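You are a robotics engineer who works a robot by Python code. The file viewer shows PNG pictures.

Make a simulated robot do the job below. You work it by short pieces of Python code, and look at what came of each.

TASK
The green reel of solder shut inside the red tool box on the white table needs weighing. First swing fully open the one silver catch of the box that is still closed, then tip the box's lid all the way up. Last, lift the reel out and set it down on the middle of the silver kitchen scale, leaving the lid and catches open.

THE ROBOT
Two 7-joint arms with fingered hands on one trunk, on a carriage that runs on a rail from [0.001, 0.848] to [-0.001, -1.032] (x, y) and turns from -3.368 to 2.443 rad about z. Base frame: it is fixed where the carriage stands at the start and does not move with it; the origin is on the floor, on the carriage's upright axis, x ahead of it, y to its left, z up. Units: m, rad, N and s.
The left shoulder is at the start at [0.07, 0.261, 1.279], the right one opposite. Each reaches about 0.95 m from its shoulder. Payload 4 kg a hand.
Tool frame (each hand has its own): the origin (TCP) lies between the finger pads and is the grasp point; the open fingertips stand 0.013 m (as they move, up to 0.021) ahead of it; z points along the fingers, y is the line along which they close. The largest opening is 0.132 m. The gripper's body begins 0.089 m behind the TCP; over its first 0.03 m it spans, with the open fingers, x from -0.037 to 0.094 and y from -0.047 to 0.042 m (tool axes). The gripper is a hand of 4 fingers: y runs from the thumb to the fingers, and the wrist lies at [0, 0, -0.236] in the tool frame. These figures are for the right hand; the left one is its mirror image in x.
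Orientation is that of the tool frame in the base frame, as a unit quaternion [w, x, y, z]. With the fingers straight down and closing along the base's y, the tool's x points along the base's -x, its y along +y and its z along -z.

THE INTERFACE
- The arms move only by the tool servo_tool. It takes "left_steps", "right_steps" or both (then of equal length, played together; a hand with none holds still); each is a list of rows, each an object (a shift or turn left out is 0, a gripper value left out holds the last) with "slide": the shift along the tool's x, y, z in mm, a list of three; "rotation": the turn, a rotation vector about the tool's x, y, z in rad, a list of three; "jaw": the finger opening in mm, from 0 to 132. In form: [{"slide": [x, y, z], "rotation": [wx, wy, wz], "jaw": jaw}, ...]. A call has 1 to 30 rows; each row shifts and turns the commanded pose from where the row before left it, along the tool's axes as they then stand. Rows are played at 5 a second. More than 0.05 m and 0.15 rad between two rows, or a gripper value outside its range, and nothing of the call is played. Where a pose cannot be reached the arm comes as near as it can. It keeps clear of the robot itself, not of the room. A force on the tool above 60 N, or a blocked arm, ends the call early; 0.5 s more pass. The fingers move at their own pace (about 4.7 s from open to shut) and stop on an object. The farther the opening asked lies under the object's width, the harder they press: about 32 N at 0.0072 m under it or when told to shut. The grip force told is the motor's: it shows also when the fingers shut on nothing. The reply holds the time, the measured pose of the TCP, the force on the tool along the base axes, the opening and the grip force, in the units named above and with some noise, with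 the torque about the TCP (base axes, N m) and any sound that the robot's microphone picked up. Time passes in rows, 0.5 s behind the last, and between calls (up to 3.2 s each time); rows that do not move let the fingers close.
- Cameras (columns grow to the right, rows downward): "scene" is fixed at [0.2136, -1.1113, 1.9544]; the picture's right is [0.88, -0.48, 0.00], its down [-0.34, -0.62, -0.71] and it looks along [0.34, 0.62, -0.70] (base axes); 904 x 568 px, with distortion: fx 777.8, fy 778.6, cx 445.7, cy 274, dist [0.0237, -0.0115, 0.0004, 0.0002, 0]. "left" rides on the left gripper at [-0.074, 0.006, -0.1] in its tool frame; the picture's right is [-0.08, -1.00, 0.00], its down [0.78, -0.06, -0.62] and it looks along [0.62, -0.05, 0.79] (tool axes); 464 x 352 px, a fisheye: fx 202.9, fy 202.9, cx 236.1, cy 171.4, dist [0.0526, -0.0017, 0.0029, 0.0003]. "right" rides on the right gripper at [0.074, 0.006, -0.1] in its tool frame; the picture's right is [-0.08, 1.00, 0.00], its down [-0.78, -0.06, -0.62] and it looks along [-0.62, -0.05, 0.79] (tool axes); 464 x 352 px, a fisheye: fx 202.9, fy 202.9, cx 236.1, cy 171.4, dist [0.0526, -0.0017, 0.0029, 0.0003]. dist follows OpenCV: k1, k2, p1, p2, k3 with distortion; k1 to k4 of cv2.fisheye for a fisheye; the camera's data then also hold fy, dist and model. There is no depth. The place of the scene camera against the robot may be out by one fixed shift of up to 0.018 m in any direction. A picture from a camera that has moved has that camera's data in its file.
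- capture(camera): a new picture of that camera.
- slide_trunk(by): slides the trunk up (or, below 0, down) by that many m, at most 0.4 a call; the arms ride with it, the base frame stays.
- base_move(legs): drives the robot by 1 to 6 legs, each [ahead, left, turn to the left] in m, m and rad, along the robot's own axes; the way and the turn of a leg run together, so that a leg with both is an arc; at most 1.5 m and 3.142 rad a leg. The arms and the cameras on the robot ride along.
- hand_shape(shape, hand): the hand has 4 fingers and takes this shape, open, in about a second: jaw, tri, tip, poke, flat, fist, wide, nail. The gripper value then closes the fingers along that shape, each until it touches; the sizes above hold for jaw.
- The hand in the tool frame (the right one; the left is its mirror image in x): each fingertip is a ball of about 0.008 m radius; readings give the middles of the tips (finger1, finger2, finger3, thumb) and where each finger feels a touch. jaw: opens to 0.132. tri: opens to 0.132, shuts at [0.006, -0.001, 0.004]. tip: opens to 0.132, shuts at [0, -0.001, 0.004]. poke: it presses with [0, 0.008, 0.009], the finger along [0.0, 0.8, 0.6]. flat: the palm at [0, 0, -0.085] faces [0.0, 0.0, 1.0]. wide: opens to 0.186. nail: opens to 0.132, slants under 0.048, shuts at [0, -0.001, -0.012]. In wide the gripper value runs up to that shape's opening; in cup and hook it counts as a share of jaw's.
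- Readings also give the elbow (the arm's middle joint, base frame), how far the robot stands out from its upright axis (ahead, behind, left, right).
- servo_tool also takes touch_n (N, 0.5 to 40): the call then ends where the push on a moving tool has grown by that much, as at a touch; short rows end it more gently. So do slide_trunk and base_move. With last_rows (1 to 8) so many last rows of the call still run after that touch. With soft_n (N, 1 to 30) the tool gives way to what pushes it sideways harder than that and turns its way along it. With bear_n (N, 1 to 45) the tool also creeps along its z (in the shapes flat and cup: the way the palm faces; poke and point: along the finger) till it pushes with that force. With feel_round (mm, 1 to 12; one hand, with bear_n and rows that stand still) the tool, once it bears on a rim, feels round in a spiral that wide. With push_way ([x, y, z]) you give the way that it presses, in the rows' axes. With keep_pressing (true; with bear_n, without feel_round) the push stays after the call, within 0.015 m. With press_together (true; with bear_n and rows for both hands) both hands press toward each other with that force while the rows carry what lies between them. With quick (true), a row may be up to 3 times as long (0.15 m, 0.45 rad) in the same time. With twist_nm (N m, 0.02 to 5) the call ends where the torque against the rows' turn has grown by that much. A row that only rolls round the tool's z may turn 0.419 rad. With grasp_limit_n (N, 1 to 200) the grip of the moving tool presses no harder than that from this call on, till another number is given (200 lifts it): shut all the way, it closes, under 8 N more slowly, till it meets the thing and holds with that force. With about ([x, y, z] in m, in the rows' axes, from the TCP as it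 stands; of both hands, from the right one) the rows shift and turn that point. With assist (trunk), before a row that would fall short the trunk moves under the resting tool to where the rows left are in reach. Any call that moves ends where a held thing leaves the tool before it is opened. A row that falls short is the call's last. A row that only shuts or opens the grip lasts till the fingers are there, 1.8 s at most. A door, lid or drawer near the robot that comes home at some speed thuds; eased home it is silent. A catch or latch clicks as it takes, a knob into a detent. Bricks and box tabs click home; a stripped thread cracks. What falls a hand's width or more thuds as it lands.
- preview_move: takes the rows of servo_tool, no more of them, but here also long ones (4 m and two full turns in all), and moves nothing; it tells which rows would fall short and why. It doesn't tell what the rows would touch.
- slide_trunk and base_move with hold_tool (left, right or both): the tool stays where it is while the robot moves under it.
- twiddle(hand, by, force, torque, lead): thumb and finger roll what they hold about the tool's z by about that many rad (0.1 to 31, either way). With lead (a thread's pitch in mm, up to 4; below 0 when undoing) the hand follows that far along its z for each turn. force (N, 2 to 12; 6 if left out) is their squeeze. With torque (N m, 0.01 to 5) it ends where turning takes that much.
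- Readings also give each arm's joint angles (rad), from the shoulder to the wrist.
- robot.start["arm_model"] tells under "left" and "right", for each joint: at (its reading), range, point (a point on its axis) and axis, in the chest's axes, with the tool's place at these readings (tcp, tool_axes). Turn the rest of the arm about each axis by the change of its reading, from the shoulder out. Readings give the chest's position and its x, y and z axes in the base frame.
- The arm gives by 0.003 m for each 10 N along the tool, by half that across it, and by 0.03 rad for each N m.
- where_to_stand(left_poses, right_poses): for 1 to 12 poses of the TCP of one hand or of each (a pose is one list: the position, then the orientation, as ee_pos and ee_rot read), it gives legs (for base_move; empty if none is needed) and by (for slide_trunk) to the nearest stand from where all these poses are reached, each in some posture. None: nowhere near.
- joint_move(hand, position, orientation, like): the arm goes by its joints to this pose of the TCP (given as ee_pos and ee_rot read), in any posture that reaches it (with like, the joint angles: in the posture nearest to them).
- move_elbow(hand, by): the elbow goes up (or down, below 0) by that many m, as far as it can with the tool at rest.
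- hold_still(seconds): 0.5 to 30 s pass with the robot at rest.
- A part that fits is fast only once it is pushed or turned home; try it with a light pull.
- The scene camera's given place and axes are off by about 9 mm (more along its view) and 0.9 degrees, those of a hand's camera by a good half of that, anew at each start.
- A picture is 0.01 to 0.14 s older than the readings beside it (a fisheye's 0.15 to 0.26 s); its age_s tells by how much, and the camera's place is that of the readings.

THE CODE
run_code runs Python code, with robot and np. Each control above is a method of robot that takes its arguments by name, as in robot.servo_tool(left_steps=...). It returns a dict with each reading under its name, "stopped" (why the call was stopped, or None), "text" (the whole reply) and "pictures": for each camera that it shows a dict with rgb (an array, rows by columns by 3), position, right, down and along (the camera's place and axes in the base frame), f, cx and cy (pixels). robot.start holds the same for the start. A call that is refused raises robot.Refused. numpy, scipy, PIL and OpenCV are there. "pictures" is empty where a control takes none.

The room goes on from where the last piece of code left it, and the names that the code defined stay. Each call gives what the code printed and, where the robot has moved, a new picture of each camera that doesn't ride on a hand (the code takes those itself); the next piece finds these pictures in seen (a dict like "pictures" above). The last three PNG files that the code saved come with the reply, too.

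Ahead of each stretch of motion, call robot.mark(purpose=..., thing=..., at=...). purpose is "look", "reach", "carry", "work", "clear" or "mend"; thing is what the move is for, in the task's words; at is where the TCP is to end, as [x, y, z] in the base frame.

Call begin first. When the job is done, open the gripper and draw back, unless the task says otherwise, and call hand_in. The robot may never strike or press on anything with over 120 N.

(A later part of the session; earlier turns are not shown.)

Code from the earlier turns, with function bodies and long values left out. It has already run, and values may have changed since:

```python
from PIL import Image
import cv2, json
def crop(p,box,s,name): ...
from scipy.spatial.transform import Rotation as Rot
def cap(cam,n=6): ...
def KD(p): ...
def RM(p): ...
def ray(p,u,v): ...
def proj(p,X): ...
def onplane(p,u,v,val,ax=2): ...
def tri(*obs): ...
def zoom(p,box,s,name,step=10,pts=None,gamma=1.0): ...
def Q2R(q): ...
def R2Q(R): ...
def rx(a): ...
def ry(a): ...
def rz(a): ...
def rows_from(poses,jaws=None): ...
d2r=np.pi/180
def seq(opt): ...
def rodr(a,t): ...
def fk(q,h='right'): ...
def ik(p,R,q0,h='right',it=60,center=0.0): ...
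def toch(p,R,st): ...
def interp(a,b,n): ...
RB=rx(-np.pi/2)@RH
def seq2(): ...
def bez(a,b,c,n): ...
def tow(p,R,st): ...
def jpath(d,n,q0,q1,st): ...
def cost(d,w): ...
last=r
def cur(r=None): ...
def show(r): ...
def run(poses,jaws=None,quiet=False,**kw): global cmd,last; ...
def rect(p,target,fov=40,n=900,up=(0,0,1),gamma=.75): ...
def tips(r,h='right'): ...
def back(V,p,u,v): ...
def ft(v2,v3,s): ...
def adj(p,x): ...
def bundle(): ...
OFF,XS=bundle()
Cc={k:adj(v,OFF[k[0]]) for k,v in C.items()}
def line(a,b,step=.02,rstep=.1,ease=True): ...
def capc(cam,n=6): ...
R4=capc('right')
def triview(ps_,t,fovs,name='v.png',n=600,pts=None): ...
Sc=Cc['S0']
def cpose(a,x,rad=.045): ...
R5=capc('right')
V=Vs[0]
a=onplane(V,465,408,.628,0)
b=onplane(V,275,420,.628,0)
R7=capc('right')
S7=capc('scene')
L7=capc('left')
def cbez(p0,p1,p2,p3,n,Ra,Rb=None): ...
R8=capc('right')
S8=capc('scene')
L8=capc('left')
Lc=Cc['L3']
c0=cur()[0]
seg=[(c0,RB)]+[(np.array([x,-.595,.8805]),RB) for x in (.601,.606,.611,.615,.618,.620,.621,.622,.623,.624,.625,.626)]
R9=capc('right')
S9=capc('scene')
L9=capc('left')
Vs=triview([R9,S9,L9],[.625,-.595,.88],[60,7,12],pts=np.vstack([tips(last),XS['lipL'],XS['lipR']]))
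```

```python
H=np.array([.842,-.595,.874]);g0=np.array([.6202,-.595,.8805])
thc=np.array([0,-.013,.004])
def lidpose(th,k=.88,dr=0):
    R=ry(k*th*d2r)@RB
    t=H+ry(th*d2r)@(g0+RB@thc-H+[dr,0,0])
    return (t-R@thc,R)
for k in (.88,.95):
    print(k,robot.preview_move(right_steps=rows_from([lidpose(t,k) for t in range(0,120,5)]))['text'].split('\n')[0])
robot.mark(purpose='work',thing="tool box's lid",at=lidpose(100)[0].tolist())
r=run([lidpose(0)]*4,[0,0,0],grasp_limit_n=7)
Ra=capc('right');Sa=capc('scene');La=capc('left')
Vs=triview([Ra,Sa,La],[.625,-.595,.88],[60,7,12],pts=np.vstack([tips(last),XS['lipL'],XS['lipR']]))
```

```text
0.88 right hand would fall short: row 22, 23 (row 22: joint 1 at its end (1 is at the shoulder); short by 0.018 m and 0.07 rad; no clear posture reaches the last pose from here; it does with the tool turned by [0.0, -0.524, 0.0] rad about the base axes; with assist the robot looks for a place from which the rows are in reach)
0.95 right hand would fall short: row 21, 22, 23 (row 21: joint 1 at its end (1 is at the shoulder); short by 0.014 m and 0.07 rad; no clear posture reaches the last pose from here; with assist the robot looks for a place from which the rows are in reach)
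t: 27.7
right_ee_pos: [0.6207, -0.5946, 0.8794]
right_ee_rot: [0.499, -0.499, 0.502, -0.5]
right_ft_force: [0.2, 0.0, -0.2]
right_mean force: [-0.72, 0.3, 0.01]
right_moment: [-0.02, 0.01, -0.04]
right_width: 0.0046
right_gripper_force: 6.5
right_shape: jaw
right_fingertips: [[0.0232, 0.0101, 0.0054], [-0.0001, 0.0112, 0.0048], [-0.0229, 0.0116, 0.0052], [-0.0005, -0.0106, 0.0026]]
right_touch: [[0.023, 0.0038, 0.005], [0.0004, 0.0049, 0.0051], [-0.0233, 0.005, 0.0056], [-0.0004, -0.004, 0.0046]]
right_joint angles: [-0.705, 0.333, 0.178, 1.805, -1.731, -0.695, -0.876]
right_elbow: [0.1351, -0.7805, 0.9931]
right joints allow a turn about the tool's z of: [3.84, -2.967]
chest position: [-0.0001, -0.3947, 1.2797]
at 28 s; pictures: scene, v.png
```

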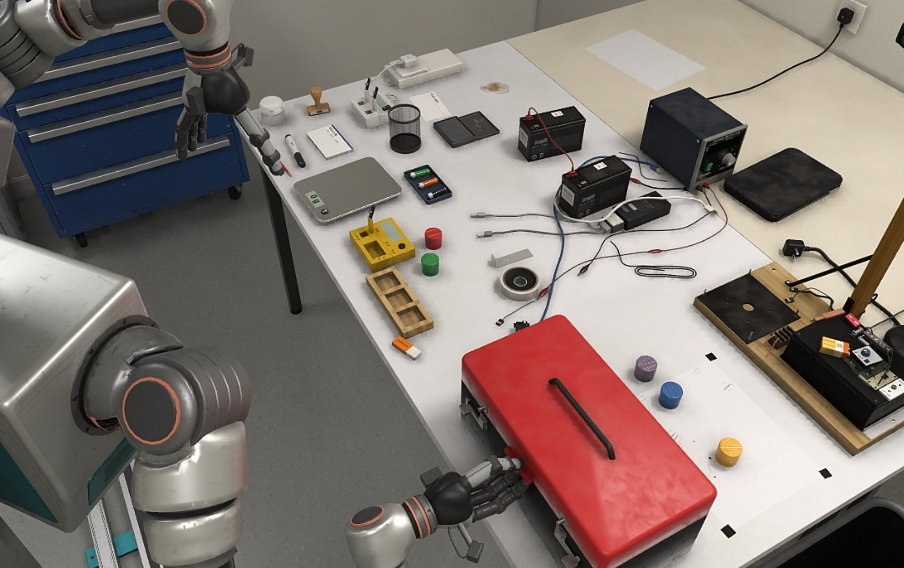

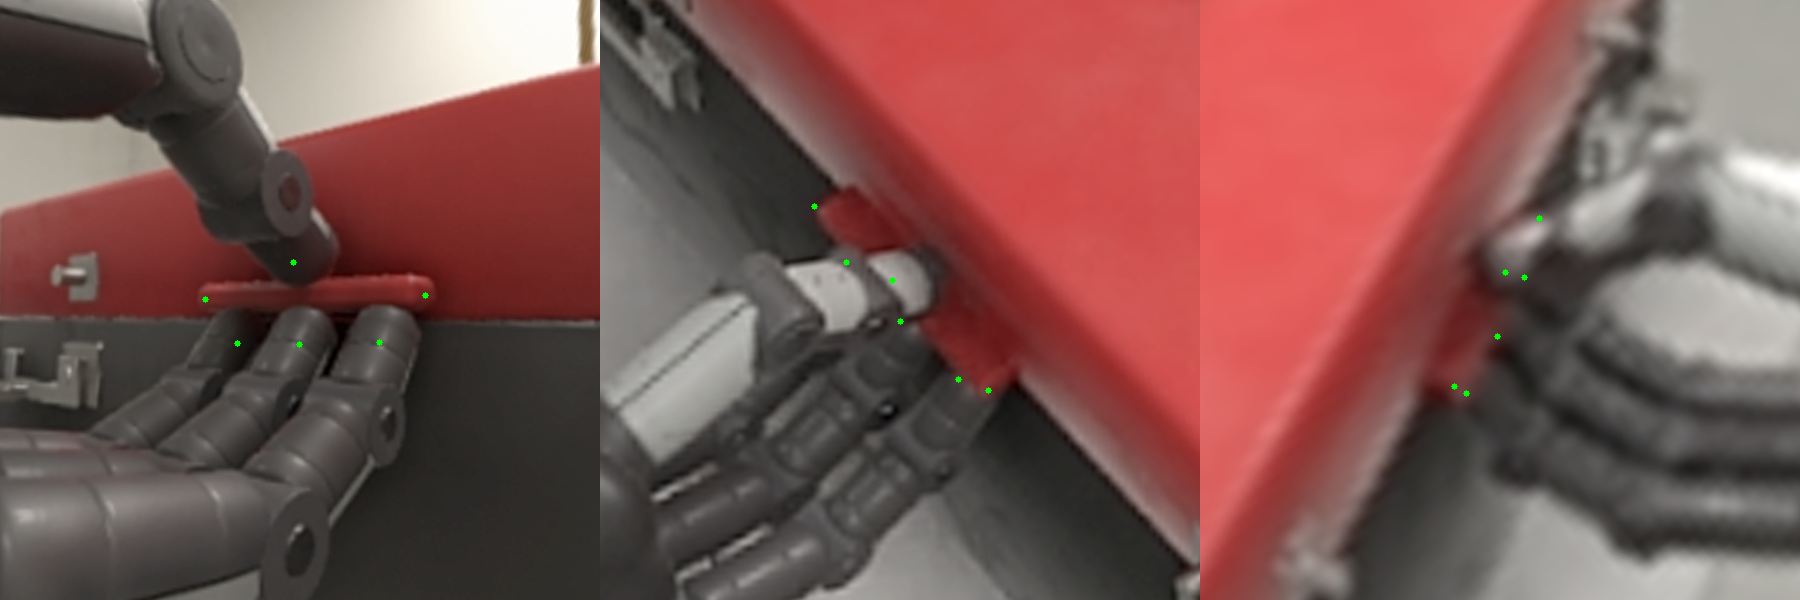

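```python
r=run([lidpose(t,.87) for t in (0,1,2.5,5,8,12,16,20,24,28,32,35,36,36,36)])
Rb_=capc('right');Sb=capc('scene');Lb=capc('left')
def lidpts(th): return np.array([H+ry(th*d2r)@(np.array(X)-H) for X in [XS['lipL'],XS['lipR'],XS['pin'],[.6255,-.706,.891],XS['handleL'],XS['handleR']]])
Vs=triview([Rb_,Sb,Lb],cur()[0],[70,20,30],pts=lidpts(36))
zoom(Rb_,(0,0,464,352),3,'h.png',step=20);
```

```text
t: 30.6
right_ee_pos: [0.6675, -0.5955, 1.0083]
right_ee_rot: [0.345, -0.617, 0.617, -0.345]
right_ft_force: [-1.1, -0.7, -1.4]
right_mean force: [-1.09, -1.1, -1.02]
right_moment: [0.03, 0.01, 0.0]
right_width: 0.005
right_gripper_force: 7.5
right_shape: jaw
right_fingertips: [[0.0232, 0.0101, 0.0054], [-0.0001, 0.0112, 0.0048], [-0.0229, 0.0116, 0.0052], [-0.0005, -0.0106, 0.0026]]
right_touch: [[0.0232, 0.0037, 0.0048], [0.0008, 0.004, 0.0049], [-0.0228, 0.0042, 0.0062], [0.0001, -0.0037, 0.003]]
right_joint angles: [-0.703, 0.768, 0.284, 2.464, -0.157, -1.248, -1.948]
right_elbow: [0.2654, -0.8563, 1.0618]
right joints allow a turn about the tool's z of: [2.618, -1.571]
chest position: [-0.0011, -0.3946, 1.2788]
at 31 s; pictures: scene, v.png, h.png
```

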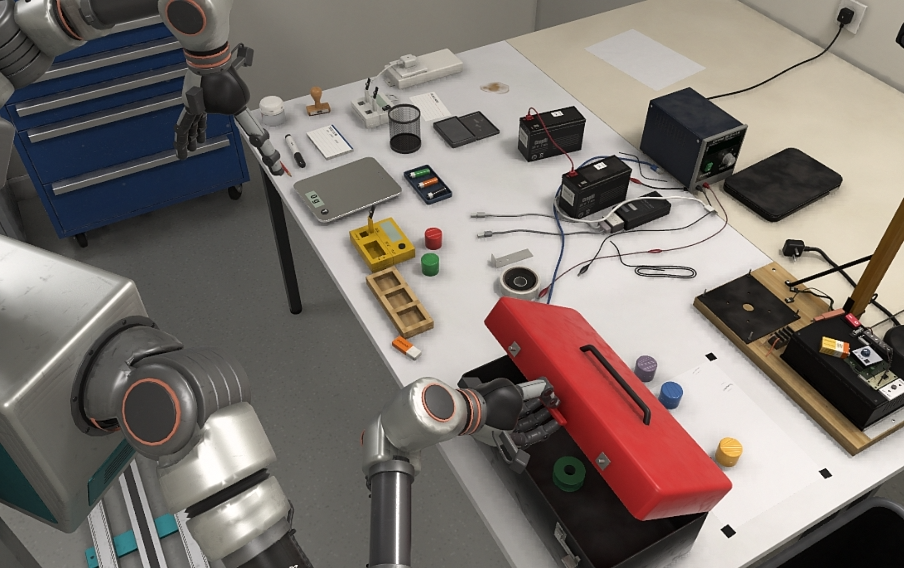

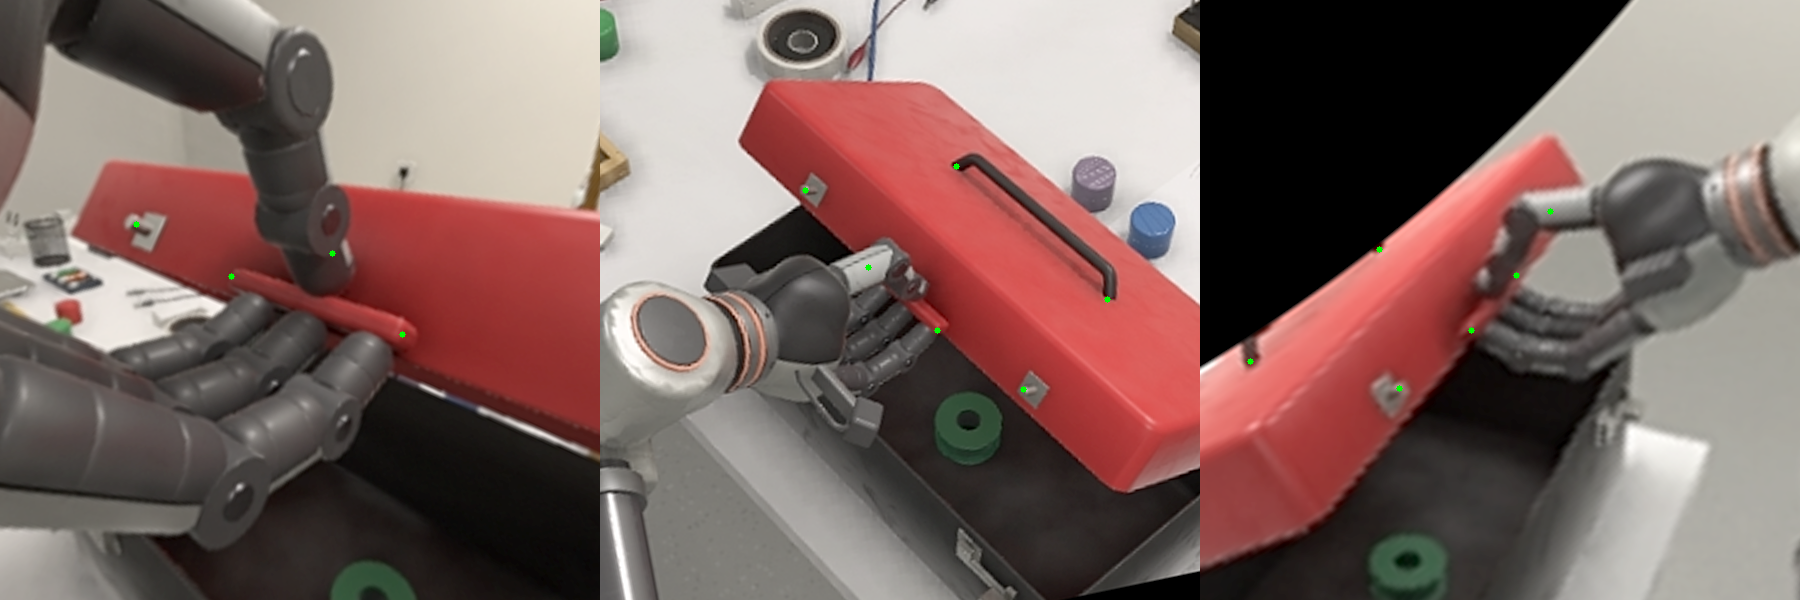

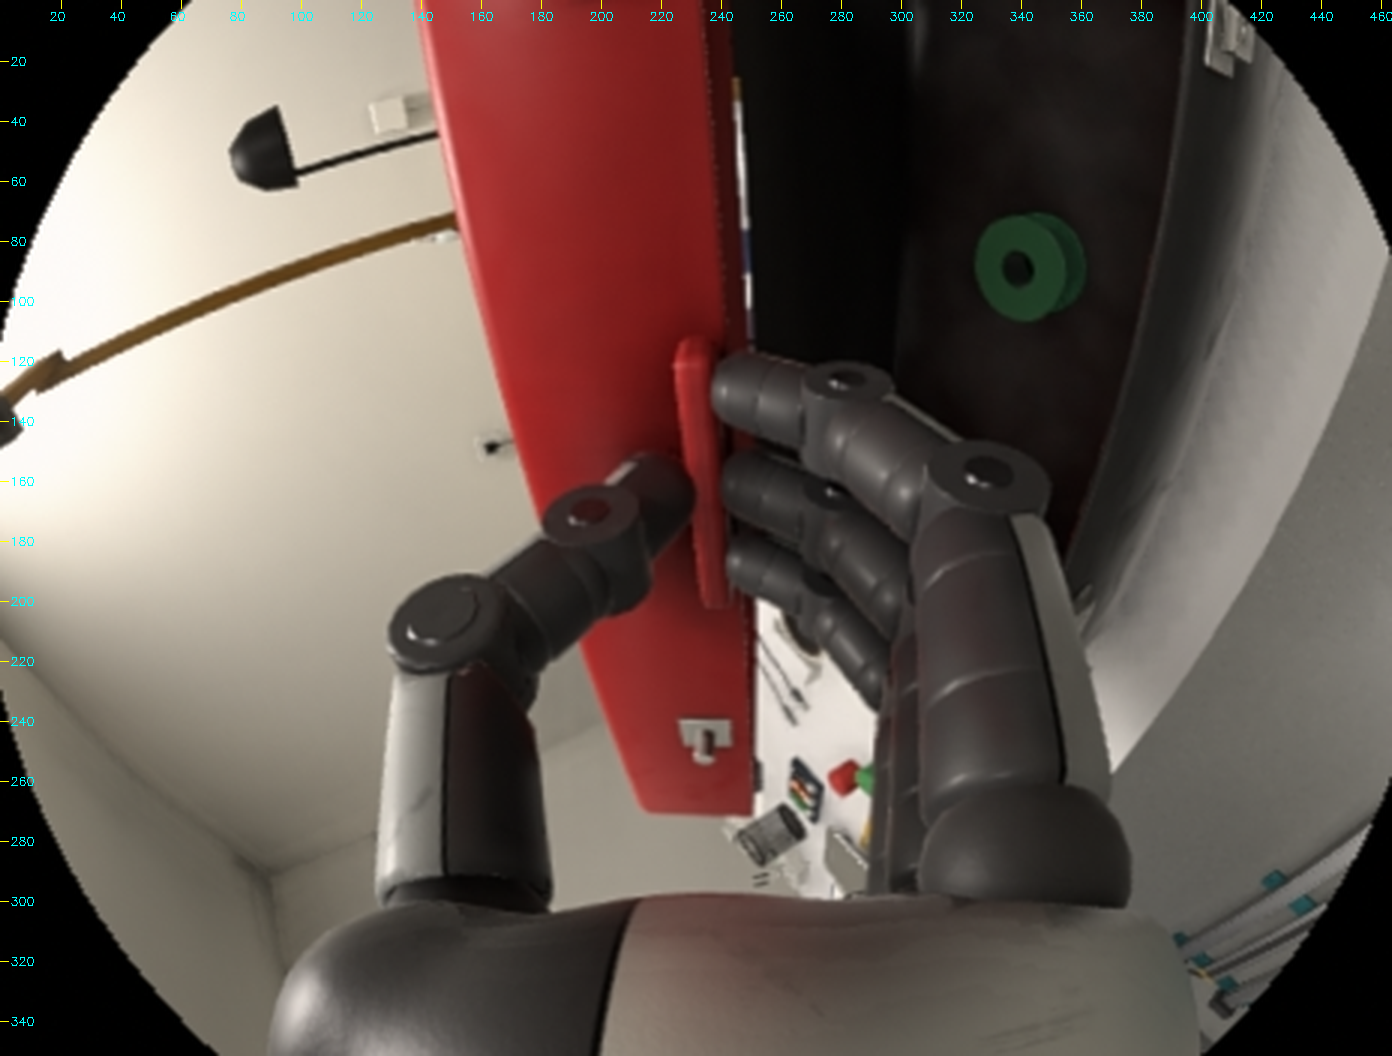

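```python
def lp(t): return lidpose(t,.87,-.0015*max(0,t-36)/54)
print(robot.preview_move(right_steps=rows_from([lp(t) for t in range(36,118,4)]))['text'].split('\n')[0])
seg=[lp(t) for t in (36,38,41,45,49,53,57,61,65,69,73,76,78.5,80,80,80)]
t2=robot.preview_move(right_steps=rows_from(seg))['text'].split('\n')[0];print(t2)
if 'every row' in t2:
    r=run(seg)
    Rc_=capc('right');Sc_=capc('scene');Lc_=capc('left')
    Vs=triview([Rc_,Sc_],cur()[0],[70,20],pts=lidpts(80),n=800)
    zoom(Rc_,(0,0,464,352),3,'h.png',step=20);
```

```text
right hand would fall short: row 18, 19, 20 (row 18: joint 1 at its end (1 is at the shoulder); short by 0.009 m and 0.035 rad; no clear posture reaches the last pose from here; it does with the tool turned by [0.0, -0.524, 0.0] rad about the base axes; with assist the robot looks for a place from which the rows are in reach)
every row is in reach
t: 33.7
right_ee_pos: [0.8085, -0.5958, 1.0937]
right_ee_rot: [0.125, -0.696, 0.696, -0.125]
right_ft_force: [-0.1, -0.5, 3.8]
right_mean force: [-0.25, -1.08, 3.91]
right_moment: [0.0, 0.05, 0.01]
right_width: 0.0051
right_gripper_force: 6.6
right_shape: jaw
right_fingertips: [[0.0226, 0.0104, 0.0057], [-0.0002, 0.0098, 0.0051], [-0.0234, 0.0102, 0.0044], [-0.0005, -0.0128, 0.0045]]
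right_touch: [[0.0231, 0.0034, 0.0059], [-0.0002, 0.0042, 0.0056], [-0.0231, 0.0042, 0.0059], [0.0004, -0.0046, 0.0027]]
right_joint angles: [-0.382, 1.611, 0.396, 1.902, 1.306, -1.388, -2.1]
right_elbow: [0.4762, -0.8257, 1.2927]
right joints allow a turn about the tool's z of: [5.061, -0.873]
chest position: [-0.0015, -0.3941, 1.2788]
at 34 s; pictures: scene, v.png, h.png
```

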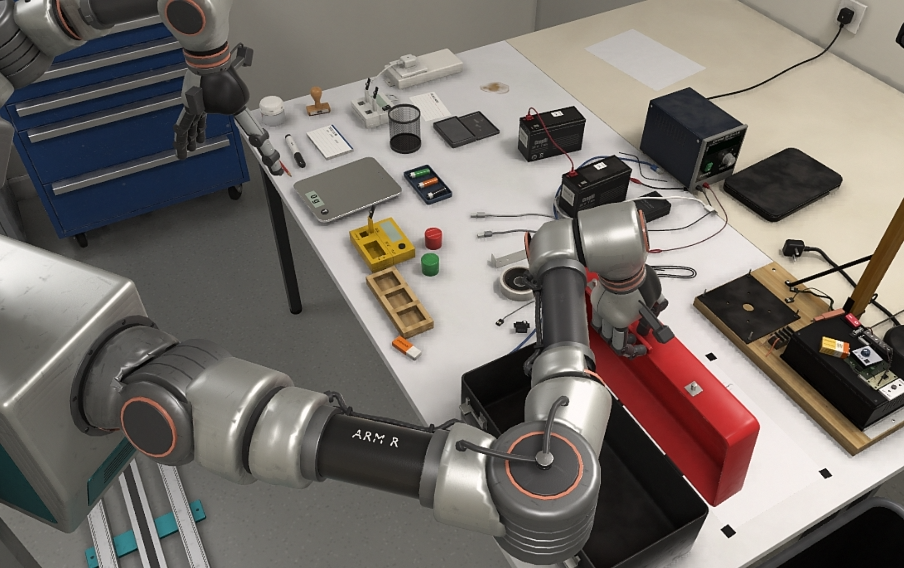

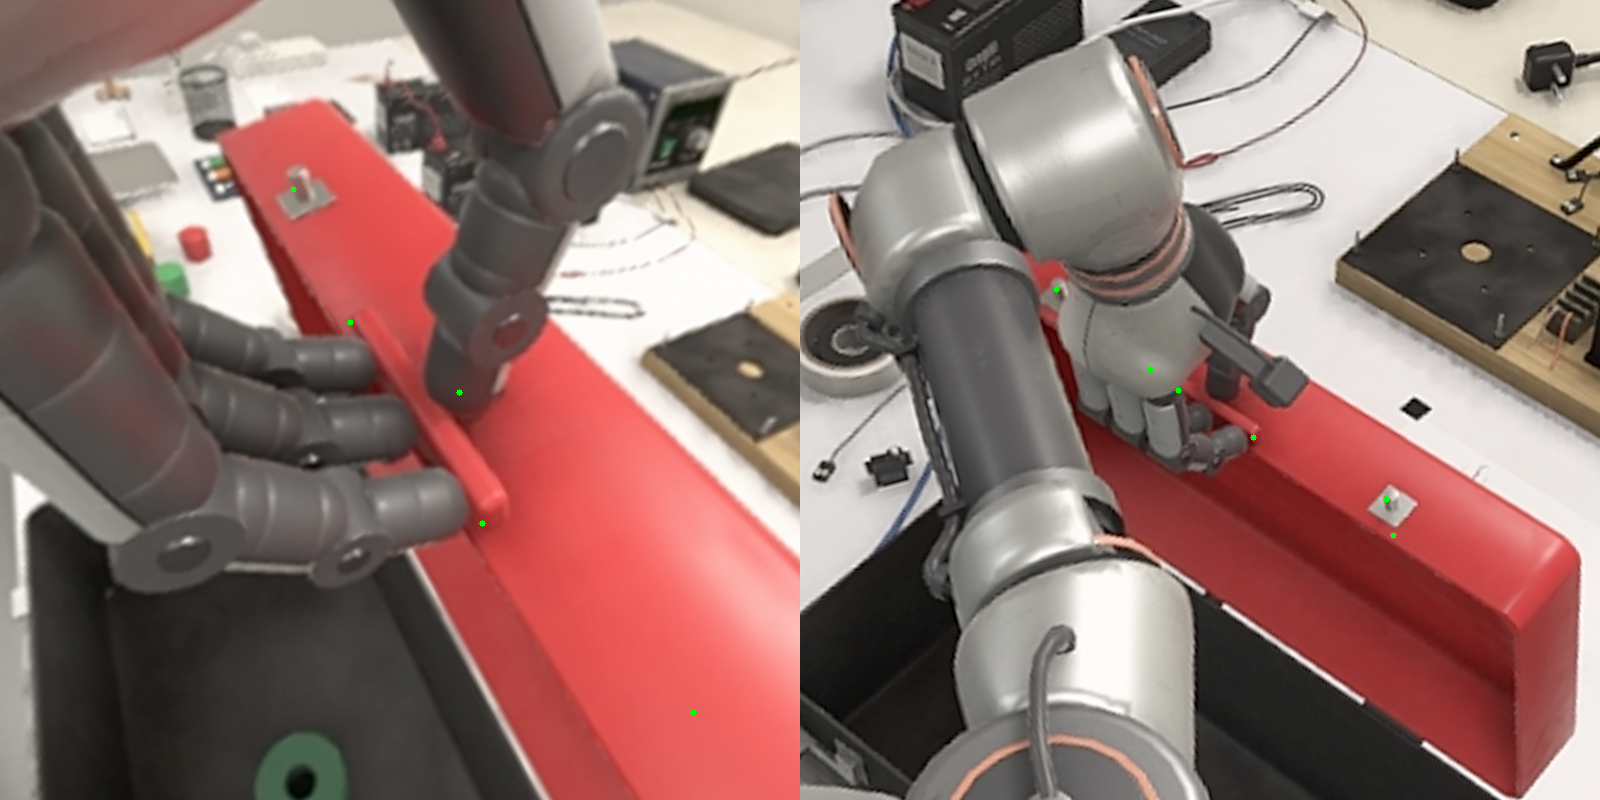

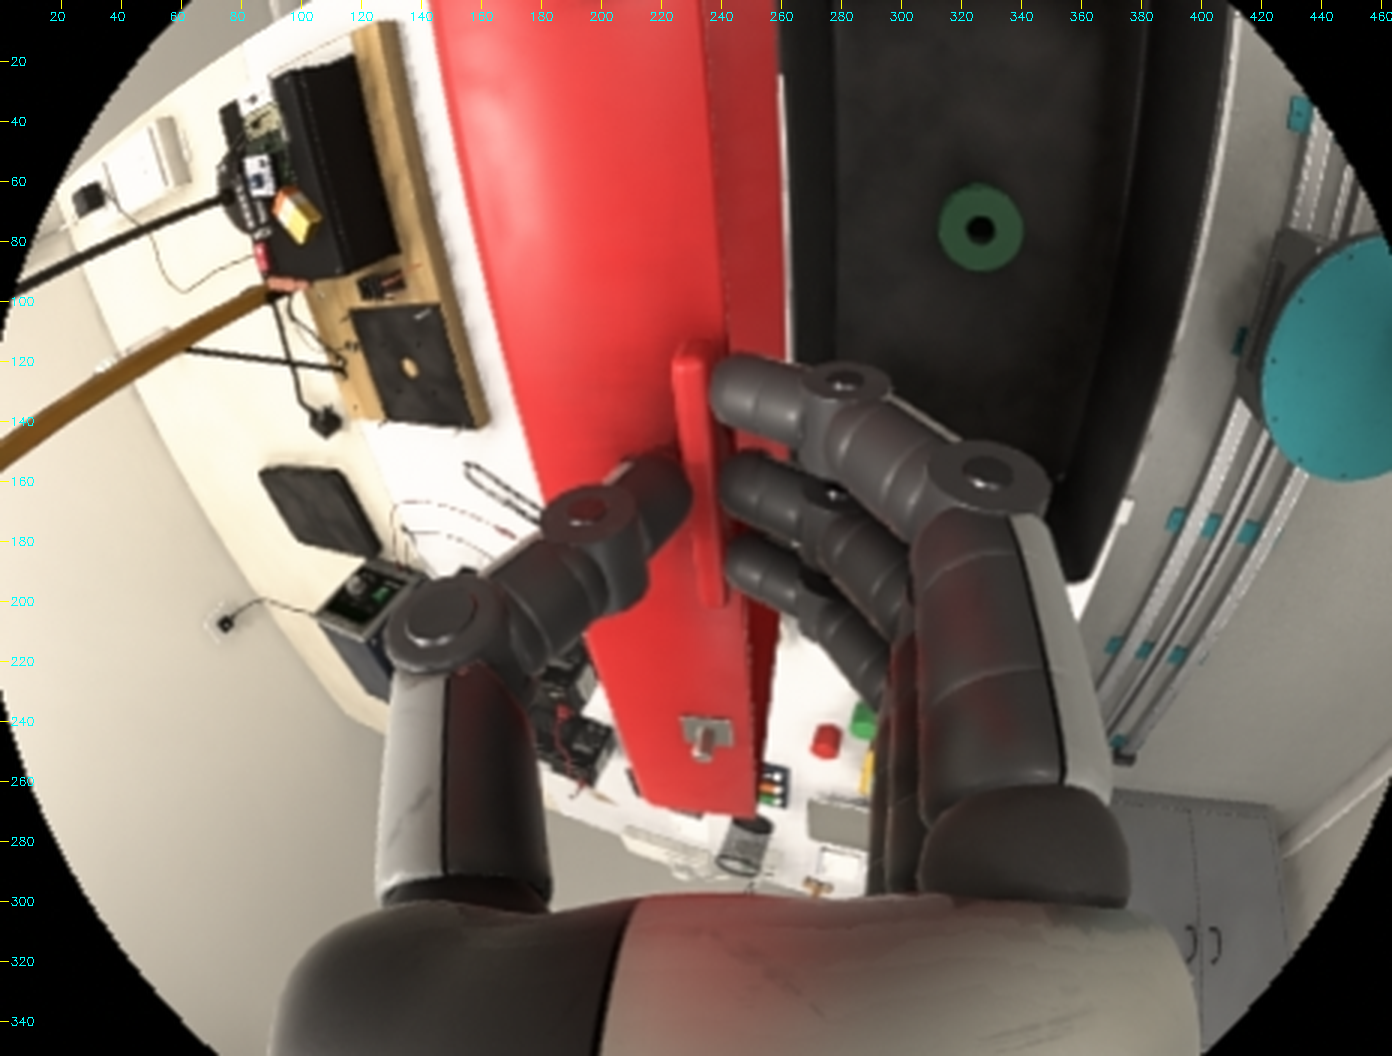

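```python
def lp2(t,k2):
    ph=.87*80+k2*(t-80); return lidpose(t,ph/t,-.0015*44/54-.0032*(t-80)/30)
ok=None
for k2 in (.8,.7,.6,.5,.4):
    t2=robot.preview_move(right_steps=rows_from([lp2(t,k2) for t in range(80,118,2)]))['text'].split('\n')[0];print(k2,t2[:120])
k2=.55
ths=[80,82,84,86,88,90]+list(np.arange(91,109.1,1))
seg=[lp2(t,k2) for t in ths]
t2=robot.preview_move(right_steps=rows_from(seg))['text'].split('\n')[0];print(t2)
def lidang():
    p,R=cur();v=p+R@thc-H;v0=g0+RB@thc-H;return np.degrees(np.arctan2(v[2],-v[0])-np.arctan2(v0[2],-v0[0]))
if 'every row' in t2:
    r=run(seg,touch_n=4);print(lidang())
    Rd_=capc('right');Sd_=capc('scene')
    Vs=triview([Rd_,Sd_],cur()[0],[70,20],pts=lidpts(lidang()),n=800)
    zoom(Rd_,(0,0,464,352),3,'h.png',step=20);
```

```text
0.8 right hand would fall short: row 14, 15, 16, 17, 18 (row 14: joint 1 at its end (1 is at the shoulder); short by 0.004 m
0.7 right hand would fall short: row 15, 16, 17, 18 (row 15: joint 1 at its end (1 is at the shoulder); short by 0.006 m and
0.6 right hand would fall short: row 16, 17, 18 (row 16: joint 1 at its end (1 is at the shoulder); short by 0.006 m and 0.0
0.5 right hand would fall short: row 17, 18 (row 17: joint 1 at its end (1 is at the shoulder); short by 0.006 m and 0.017 r
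0.4 right hand would fall short: row 18 (row 18: joint 1 at its end (1 is at the shoulder); short by 0.004 m and 0.017 rad; 
every row is in reach
t: 37.1
right_ee_pos: [0.8677, -0.5938, 1.0951]
right_ee_rot: [0.073, -0.703, 0.704, -0.074]
right_ft_force: [1.6, -0.6, 3.9]
right_moment: [-0.04, 0.06, -0.02]
right_width: 0.0051
right_gripper_force: 7.1
right_shape: jaw
right_fingertips: [[0.023, 0.0111, 0.0054], [0.0005, 0.0111, 0.0052], [-0.0234, 0.0102, 0.0044], [-0.0005, -0.0128, 0.0045]]
right_touch: [[0.0235, 0.0039, 0.0076], [-0.0001, 0.0057, 0.0102], [-0.0228, 0.0051, 0.0081], [0.0003, -0.0052, 0.0039]]
right_joint angles: [-0.681, 1.95, 0.464, 1.492, 1.737, -1.206, -2.339]
right_elbow: [0.5176, -0.7524, 1.3767]
right joints allow a turn about the tool's z of: [5.76, -0.524]
chest position: [-0.0014, -0.3943, 1.2788]
stopped in row 12 (right hand): the force on the tool changed by as much as was asked; the commanded pose now lies on the row's line, as far along as the tool got
95.00421104158026
at 37 s; pictures: scene, v.png, h.png
```

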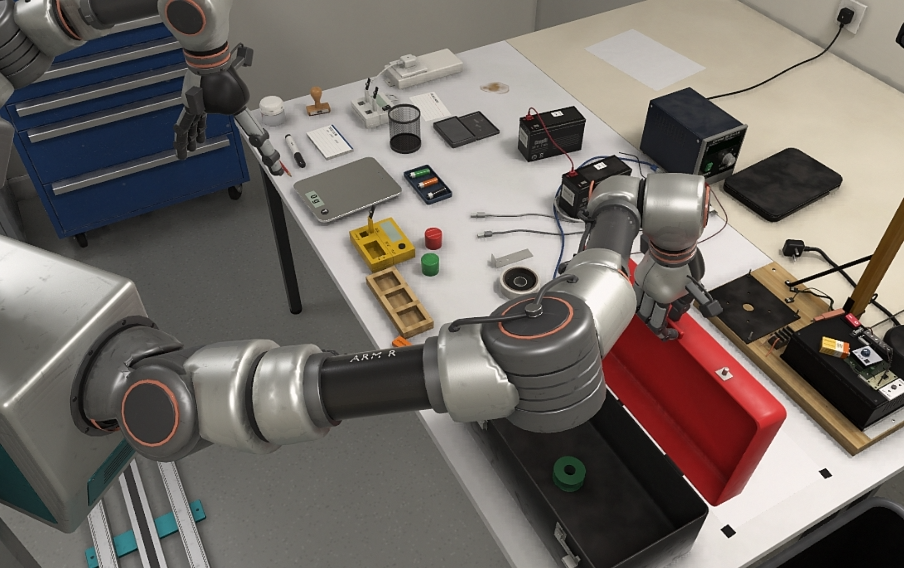

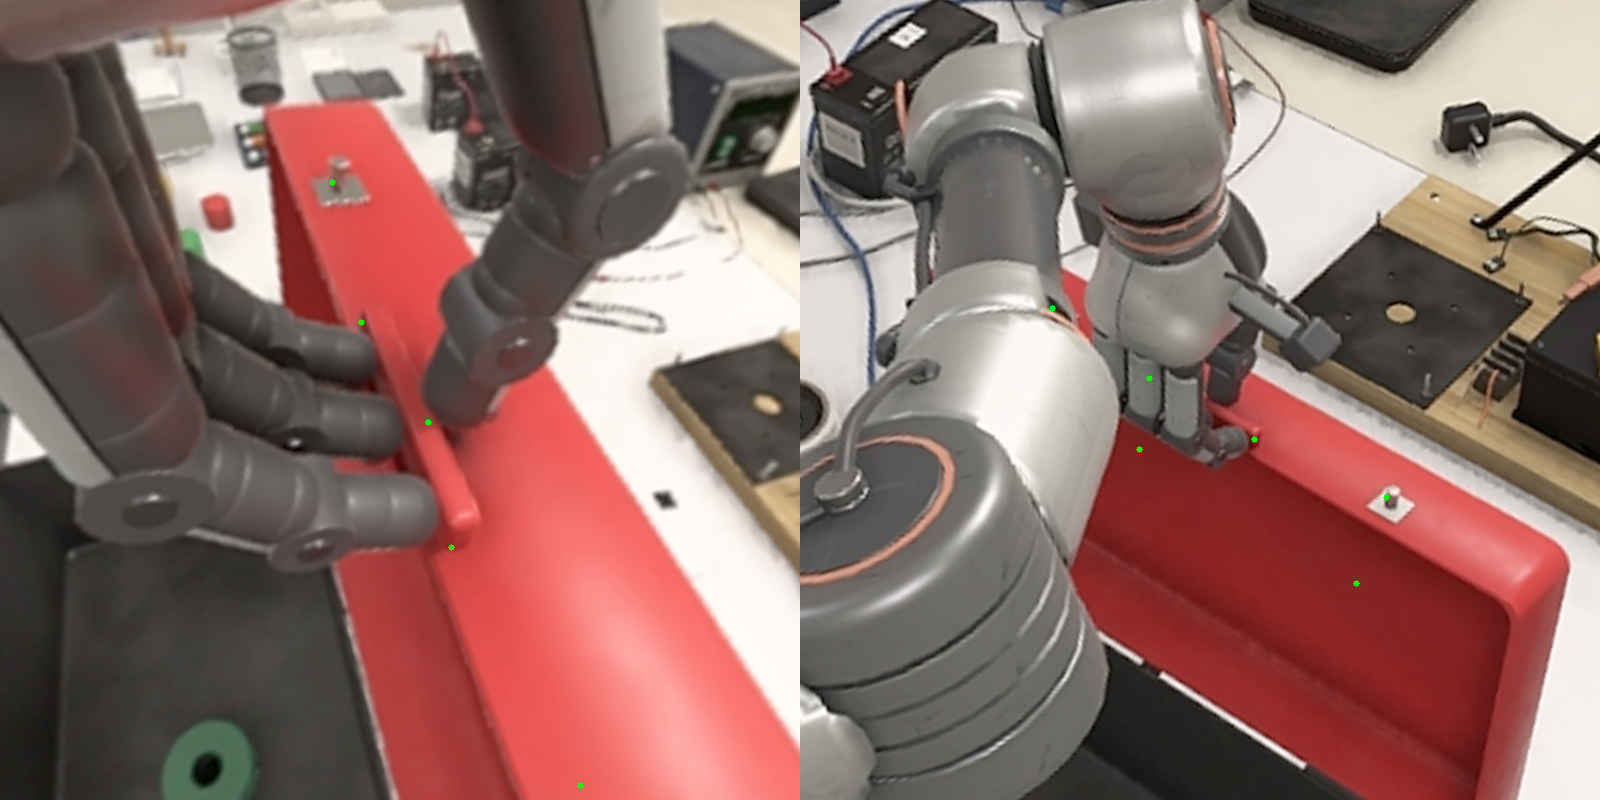

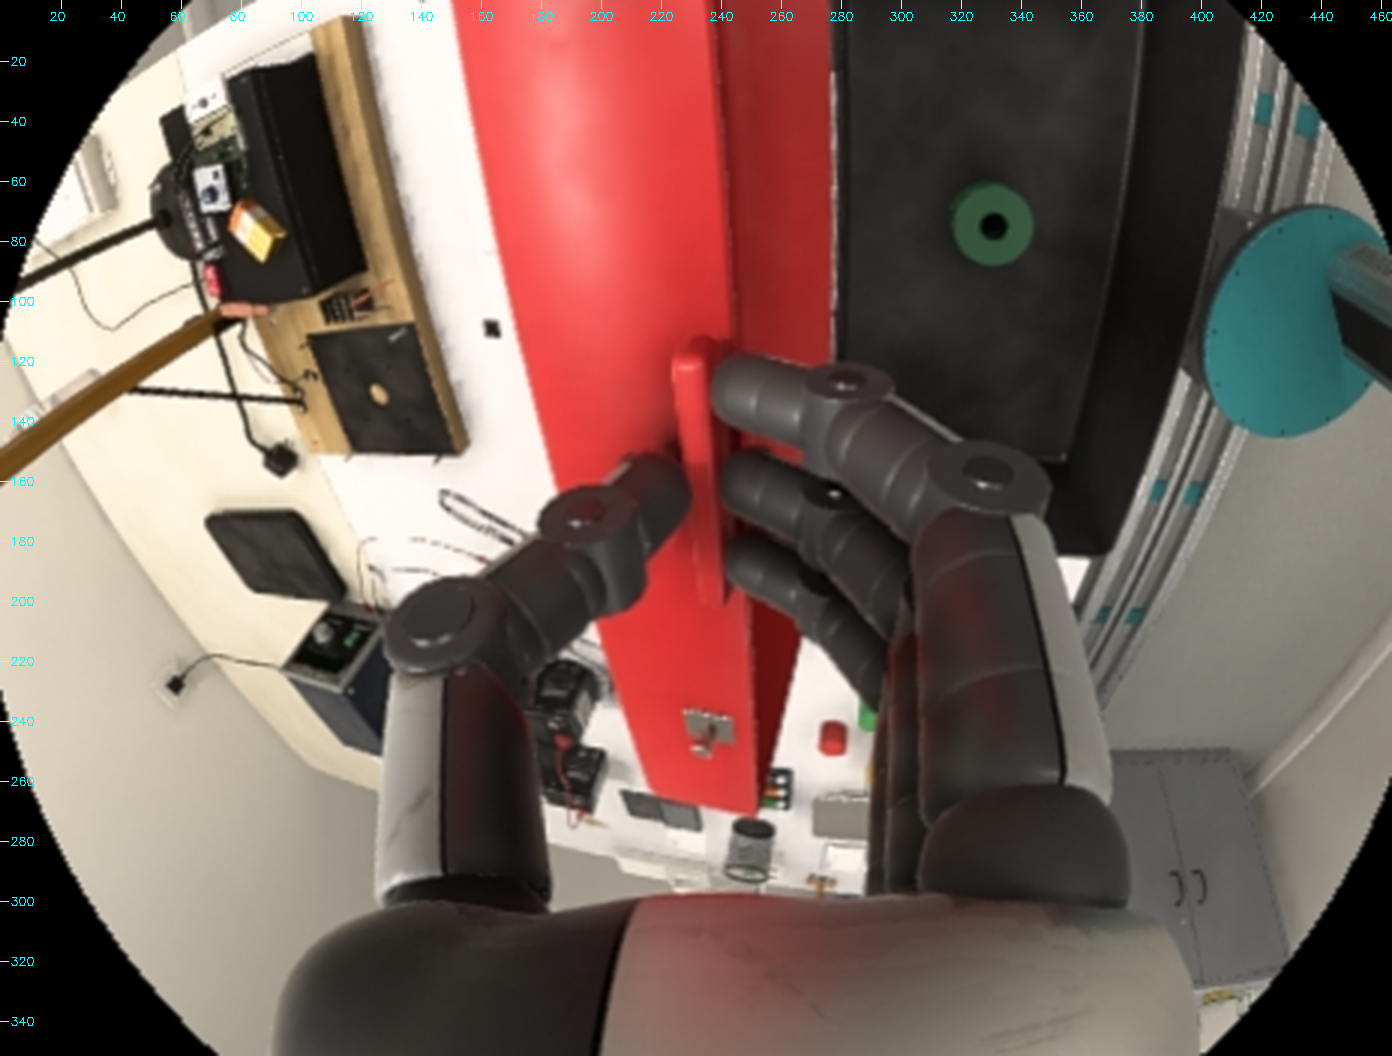

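```python
H2=np.array([.8455,-.595,.875]);pc,Rc=cur();fc=np.array([0,.004,.007])
def lp3(dt,k=.6):
    R=ry(k*dt*d2r)@Rc
    t=H2+ry(dt*d2r)@(pc+Rc@fc-H2+[0,0,.0012*min(1,dt/3)])
    return (t-R@fc,R)
seg=[lp3(t) for t in np.arange(0,14.1,1)]
t2=robot.preview_move(right_steps=rows_from(seg))['text'].split('\n')[0];print(t2)
if 'every row' in t2:
    r=run(seg,touch_n=4);print(lidang())
    Re_=capc('right');Se_=capc('scene')
    zoom(Re_,(0,0,464,352),3,'h.png',step=20);
```

```text
every row is in reach
t: 39.8
right_ee_pos: [0.9032, -0.5951, 1.0894]
right_ee_rot: [-0.036, 0.707, -0.706, 0.035]
right_ft_force: [2.2, -1.5, 2.2]
right_moment: [-0.01, 0.07, -0.01]
right_width: 0.0047
right_gripper_force: 6.6
right_shape: jaw
right_fingertips: [[0.023, 0.0111, 0.0054], [0.0005, 0.0111, 0.0052], [-0.0234, 0.0102, 0.0044], [-0.0005, -0.0128, 0.0045]]
right_touch: [[0.0229, 0.0059, 0.0098], [-0.0002, 0.0063, 0.009], [-0.0223, 0.005, 0.009], [0.0001, -0.0047, 0.0058]]
right_joint angles: [-0.951, 2.115, 0.6, 1.114, 1.986, -1.265, -2.583]
right_elbow: [0.5501, -0.6888, 1.3796]
right joints allow a turn about the tool's z of: [5.934, -0.349]
chest position: [-0.0012, -0.3941, 1.2788]
stopped in row 11 (right hand): the force on the tool changed by as much as was asked; the commanded pose now lies on the row's line, as far along as the tool got
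104.19364828864875
at 40 s; pictures: scene, h.png
```

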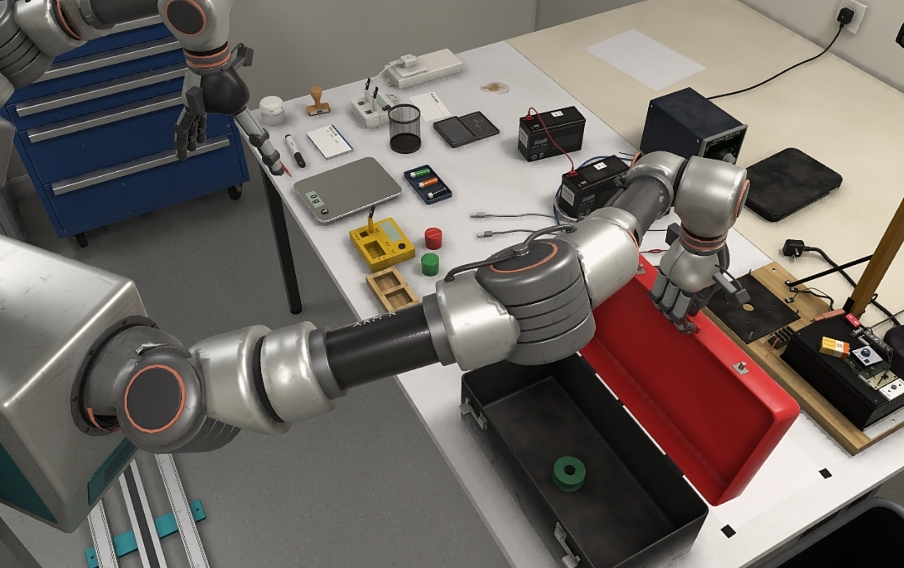

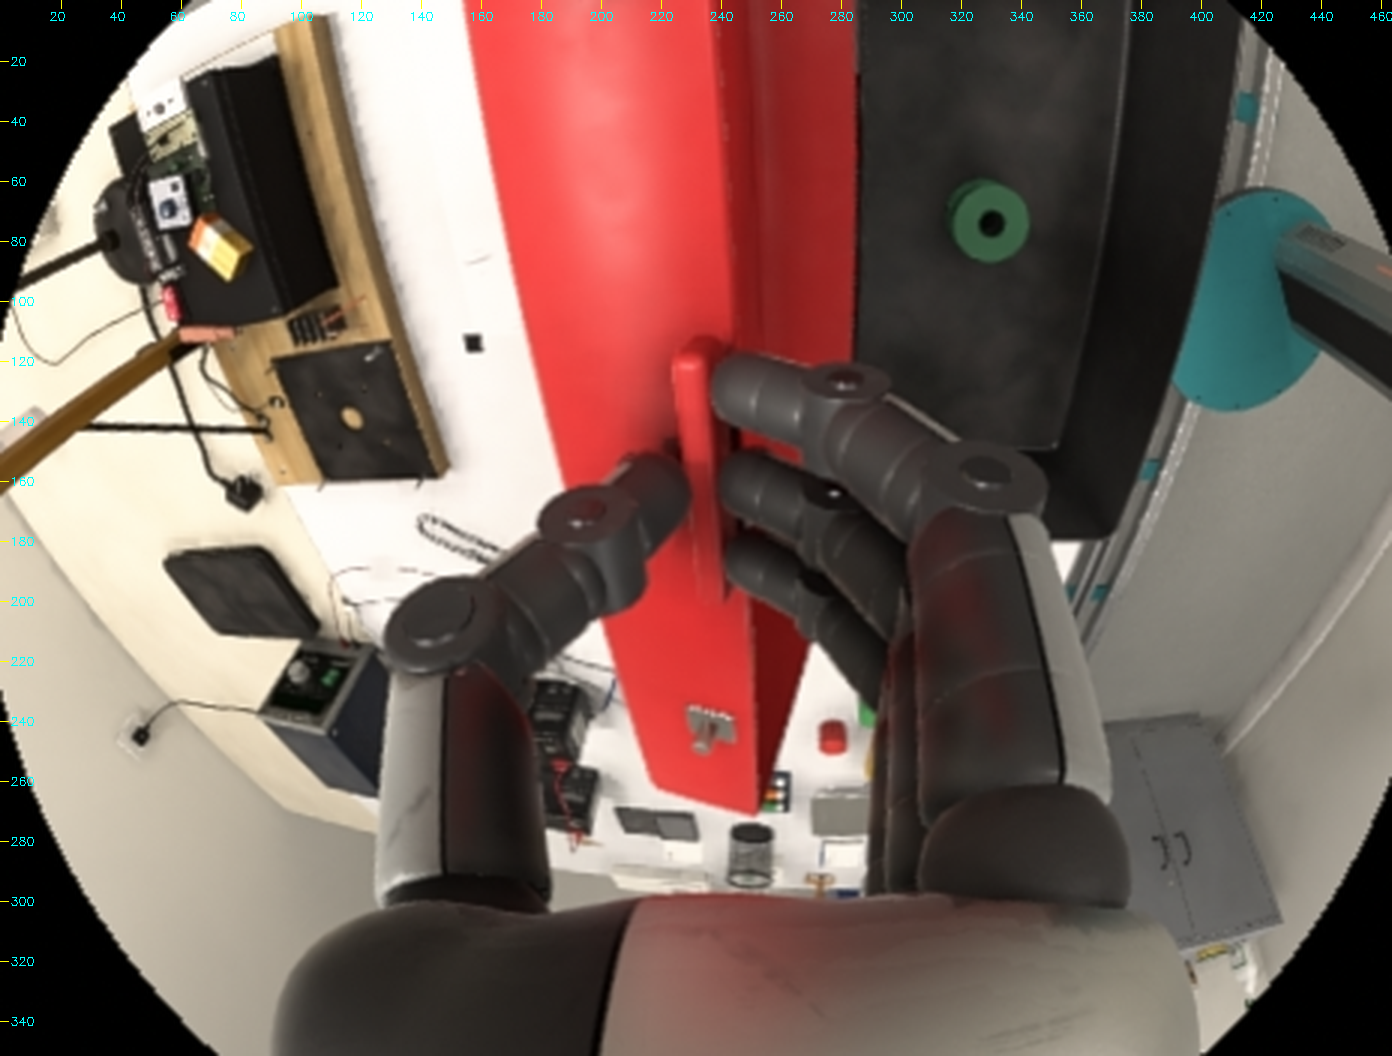

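```python
pc,Rc=cur()
def lp3(dt,k=.4):
    R=ry(k*dt*d2r)@Rc
    t=H2+ry(dt*d2r)@(pc+Rc@fc-H2+[0,0,.0007*min(1,dt/3)])
    return (t-R@fc,R)
seg=[lp3(t) for t in [0,.5,1,1.5,2,2.7,3.4,4.1,4.8,5.5,6.2,6.9,7.6]]
t2=robot.preview_move(right_steps=rows_from(seg))['text'].split('\n')[0];print(t2)
if 'every row' not in t2:
    seg=seg[:-2];t2=robot.preview_move(right_steps=rows_from(seg))['text'].split('\n')[0];print(t2)
if 'every row' in t2:
    r=run(seg,touch_n=5);print(lidang())
    Rf_=capc('right');Sf_=capc('scene')
    zoom(Rf_,(0,0,464,352),3,'h.png',step=20);
```

```text
every row is in reach
t: 41.7
right_ee_pos: [0.9125, -0.5952, 1.0884]
right_ee_rot: [-0.026, 0.707, -0.706, 0.027]
right_ft_force: [-2.1, -1.3, 3.1]
right_moment: [0.04, 0.08, 0.02]
right_width: 0.0048
right_gripper_force: 7.1
right_shape: jaw
right_fingertips: [[0.0231, 0.0122, 0.0049], [-0.0002, 0.011, 0.006], [-0.0222, 0.0122, 0.0062], [0.0002, -0.0115, 0.003]]
right_touch: [[0.0234, 0.0062, 0.0087], [-0.0004, 0.0069, 0.0102], [-0.023, 0.0075, 0.0101], [-0.0003, -0.0042, 0.0043]]
right_joint angles: [-1.037, 2.166, 0.648, 0.976, 2.046, -1.306, -2.66]
right_elbow: [0.5648, -0.6661, 1.3719]
right joints allow a turn about the tool's z of: [5.934, -0.349]
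chest position: [-0.0012, -0.3956, 1.2776]
stopped in row 7 (right hand): the force on the tool changed by as much as was asked; the commanded pose now lies on the row's line, as far along as the tool got
106.50021520056204
at 42 s; pictures: scene, h.png
```

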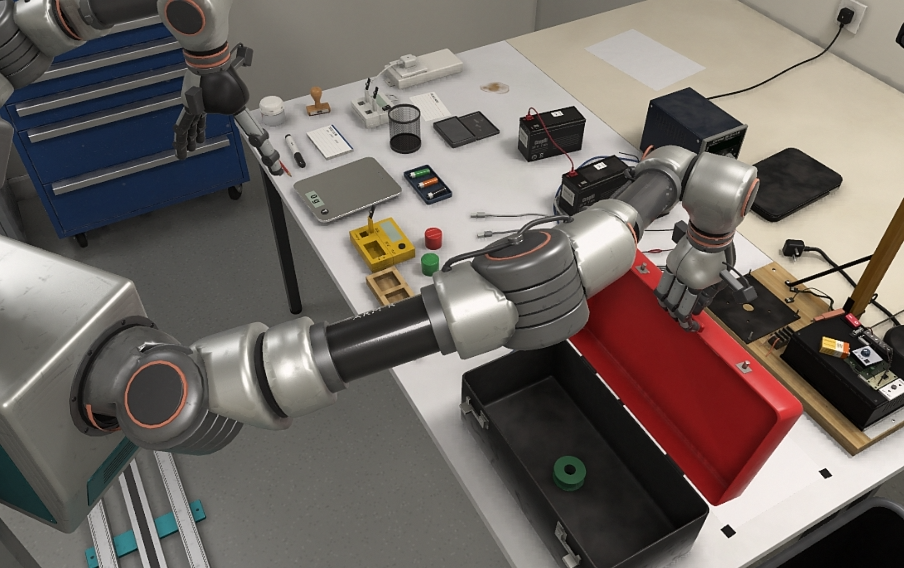

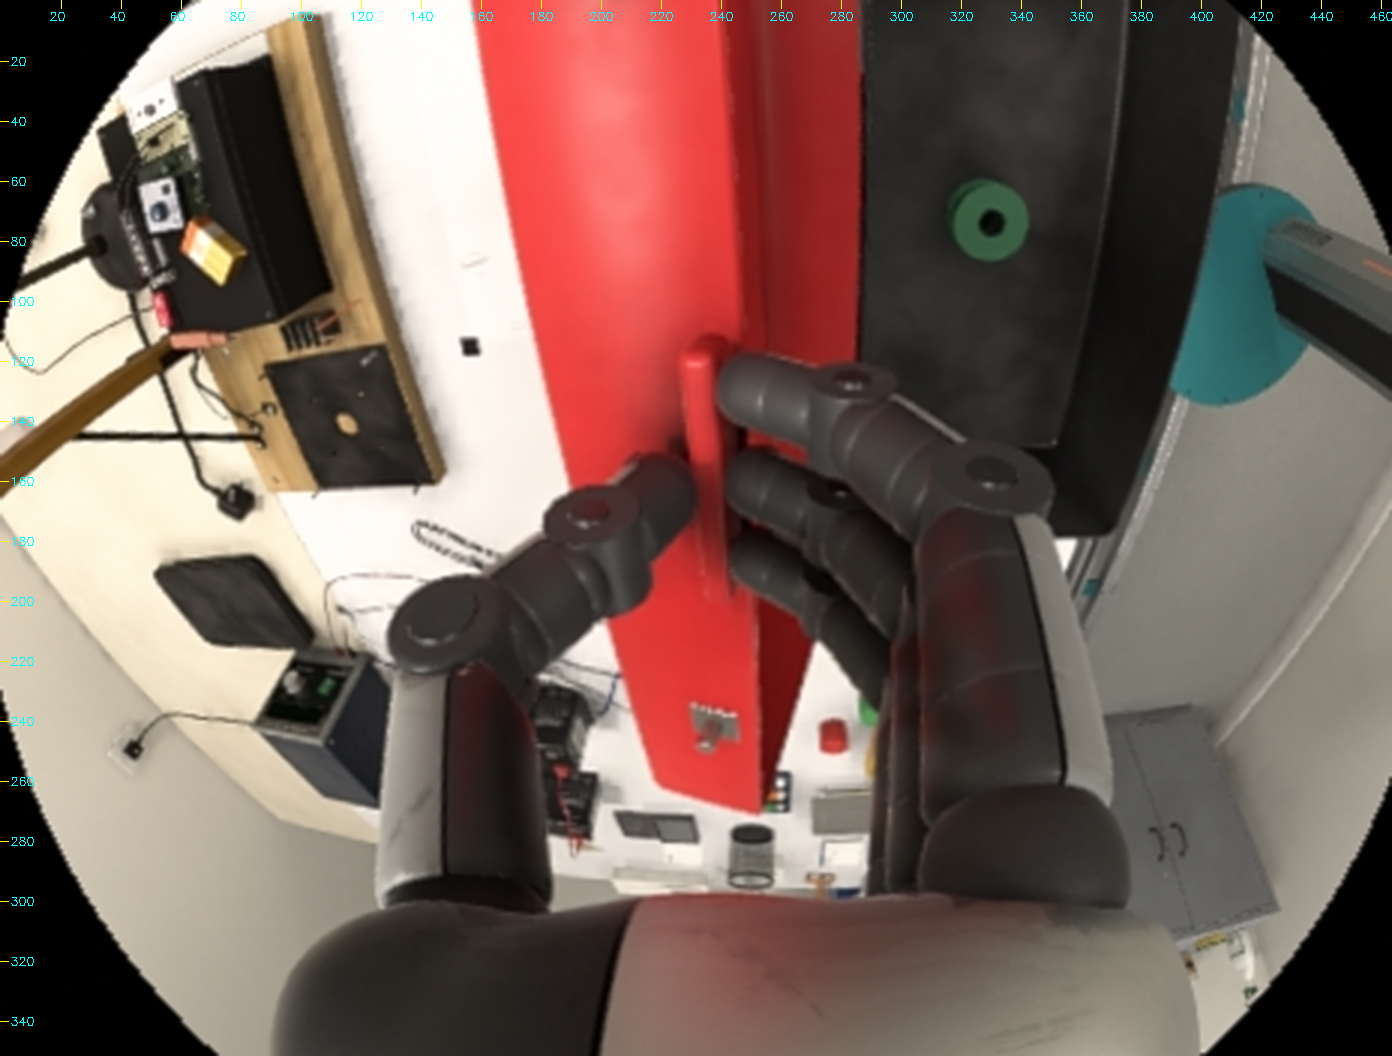

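```python
X,e=tri((Rb_,338.8,89),(Rc_,326.5,75.8),(Rd_,330.5,74.7),(Rf_,330.3,73.7),(Sf_,569.5,470));print(X,e)
def circ(c,r,n=16): return np.array([c+[r*np.cos(a),r*np.sin(a),0] for a in np.linspace(0,2*np.pi,n,endpoint=False)])
Vs=triview([Rb_,Sf_,Rc_],X,[16,5,14],pts=np.vstack([X,circ(X,.0275),circ(X-[0,0,.025],.0275,8)]))
zs=.765
top=rect(Sc,[.715,.29,zs],12,900)
# top view of the scale plane
g=np.arange(800)/800*.4
def topview(p,x0,y0,z,w=.4,n=800):
    g=(np.arange(n)-n/2)/n*w;yy,xx=np.meshgrid(y0-g,x0-g)
    m=proj(p,np.c_[xx.ravel(),yy.ravel(),np.full(n*n,z)]).astype(np.float32).reshape(n,n,2)
    im=cv2.remap(p['rgb'],m[...,0],m[...,1],cv2.INTER_CUBIC);cv2.drawMarker(im,(n//2,n//2),(255,0,0),0,20,1);return im
Image.fromarray(np.hstack([topview(Sc,.715,.29,zs),topview(Rf_,.715,.29,zs)])).save('t.png')
print('post',onplane(Sc,371,232,.785),onplane(Sc,373.5,204.5,onplane(Sc,371,232,.785)[1],1))
```

```text
[ 0.7403 -0.5954  0.777 ] [0.0005, 0.0006, 0.0013, 0.0015, 0.0011]
post [0.6964 0.1014 0.785 ] [0.7079 0.1014 0.8597]
at 42 s; pictures: v.png, t.png
```

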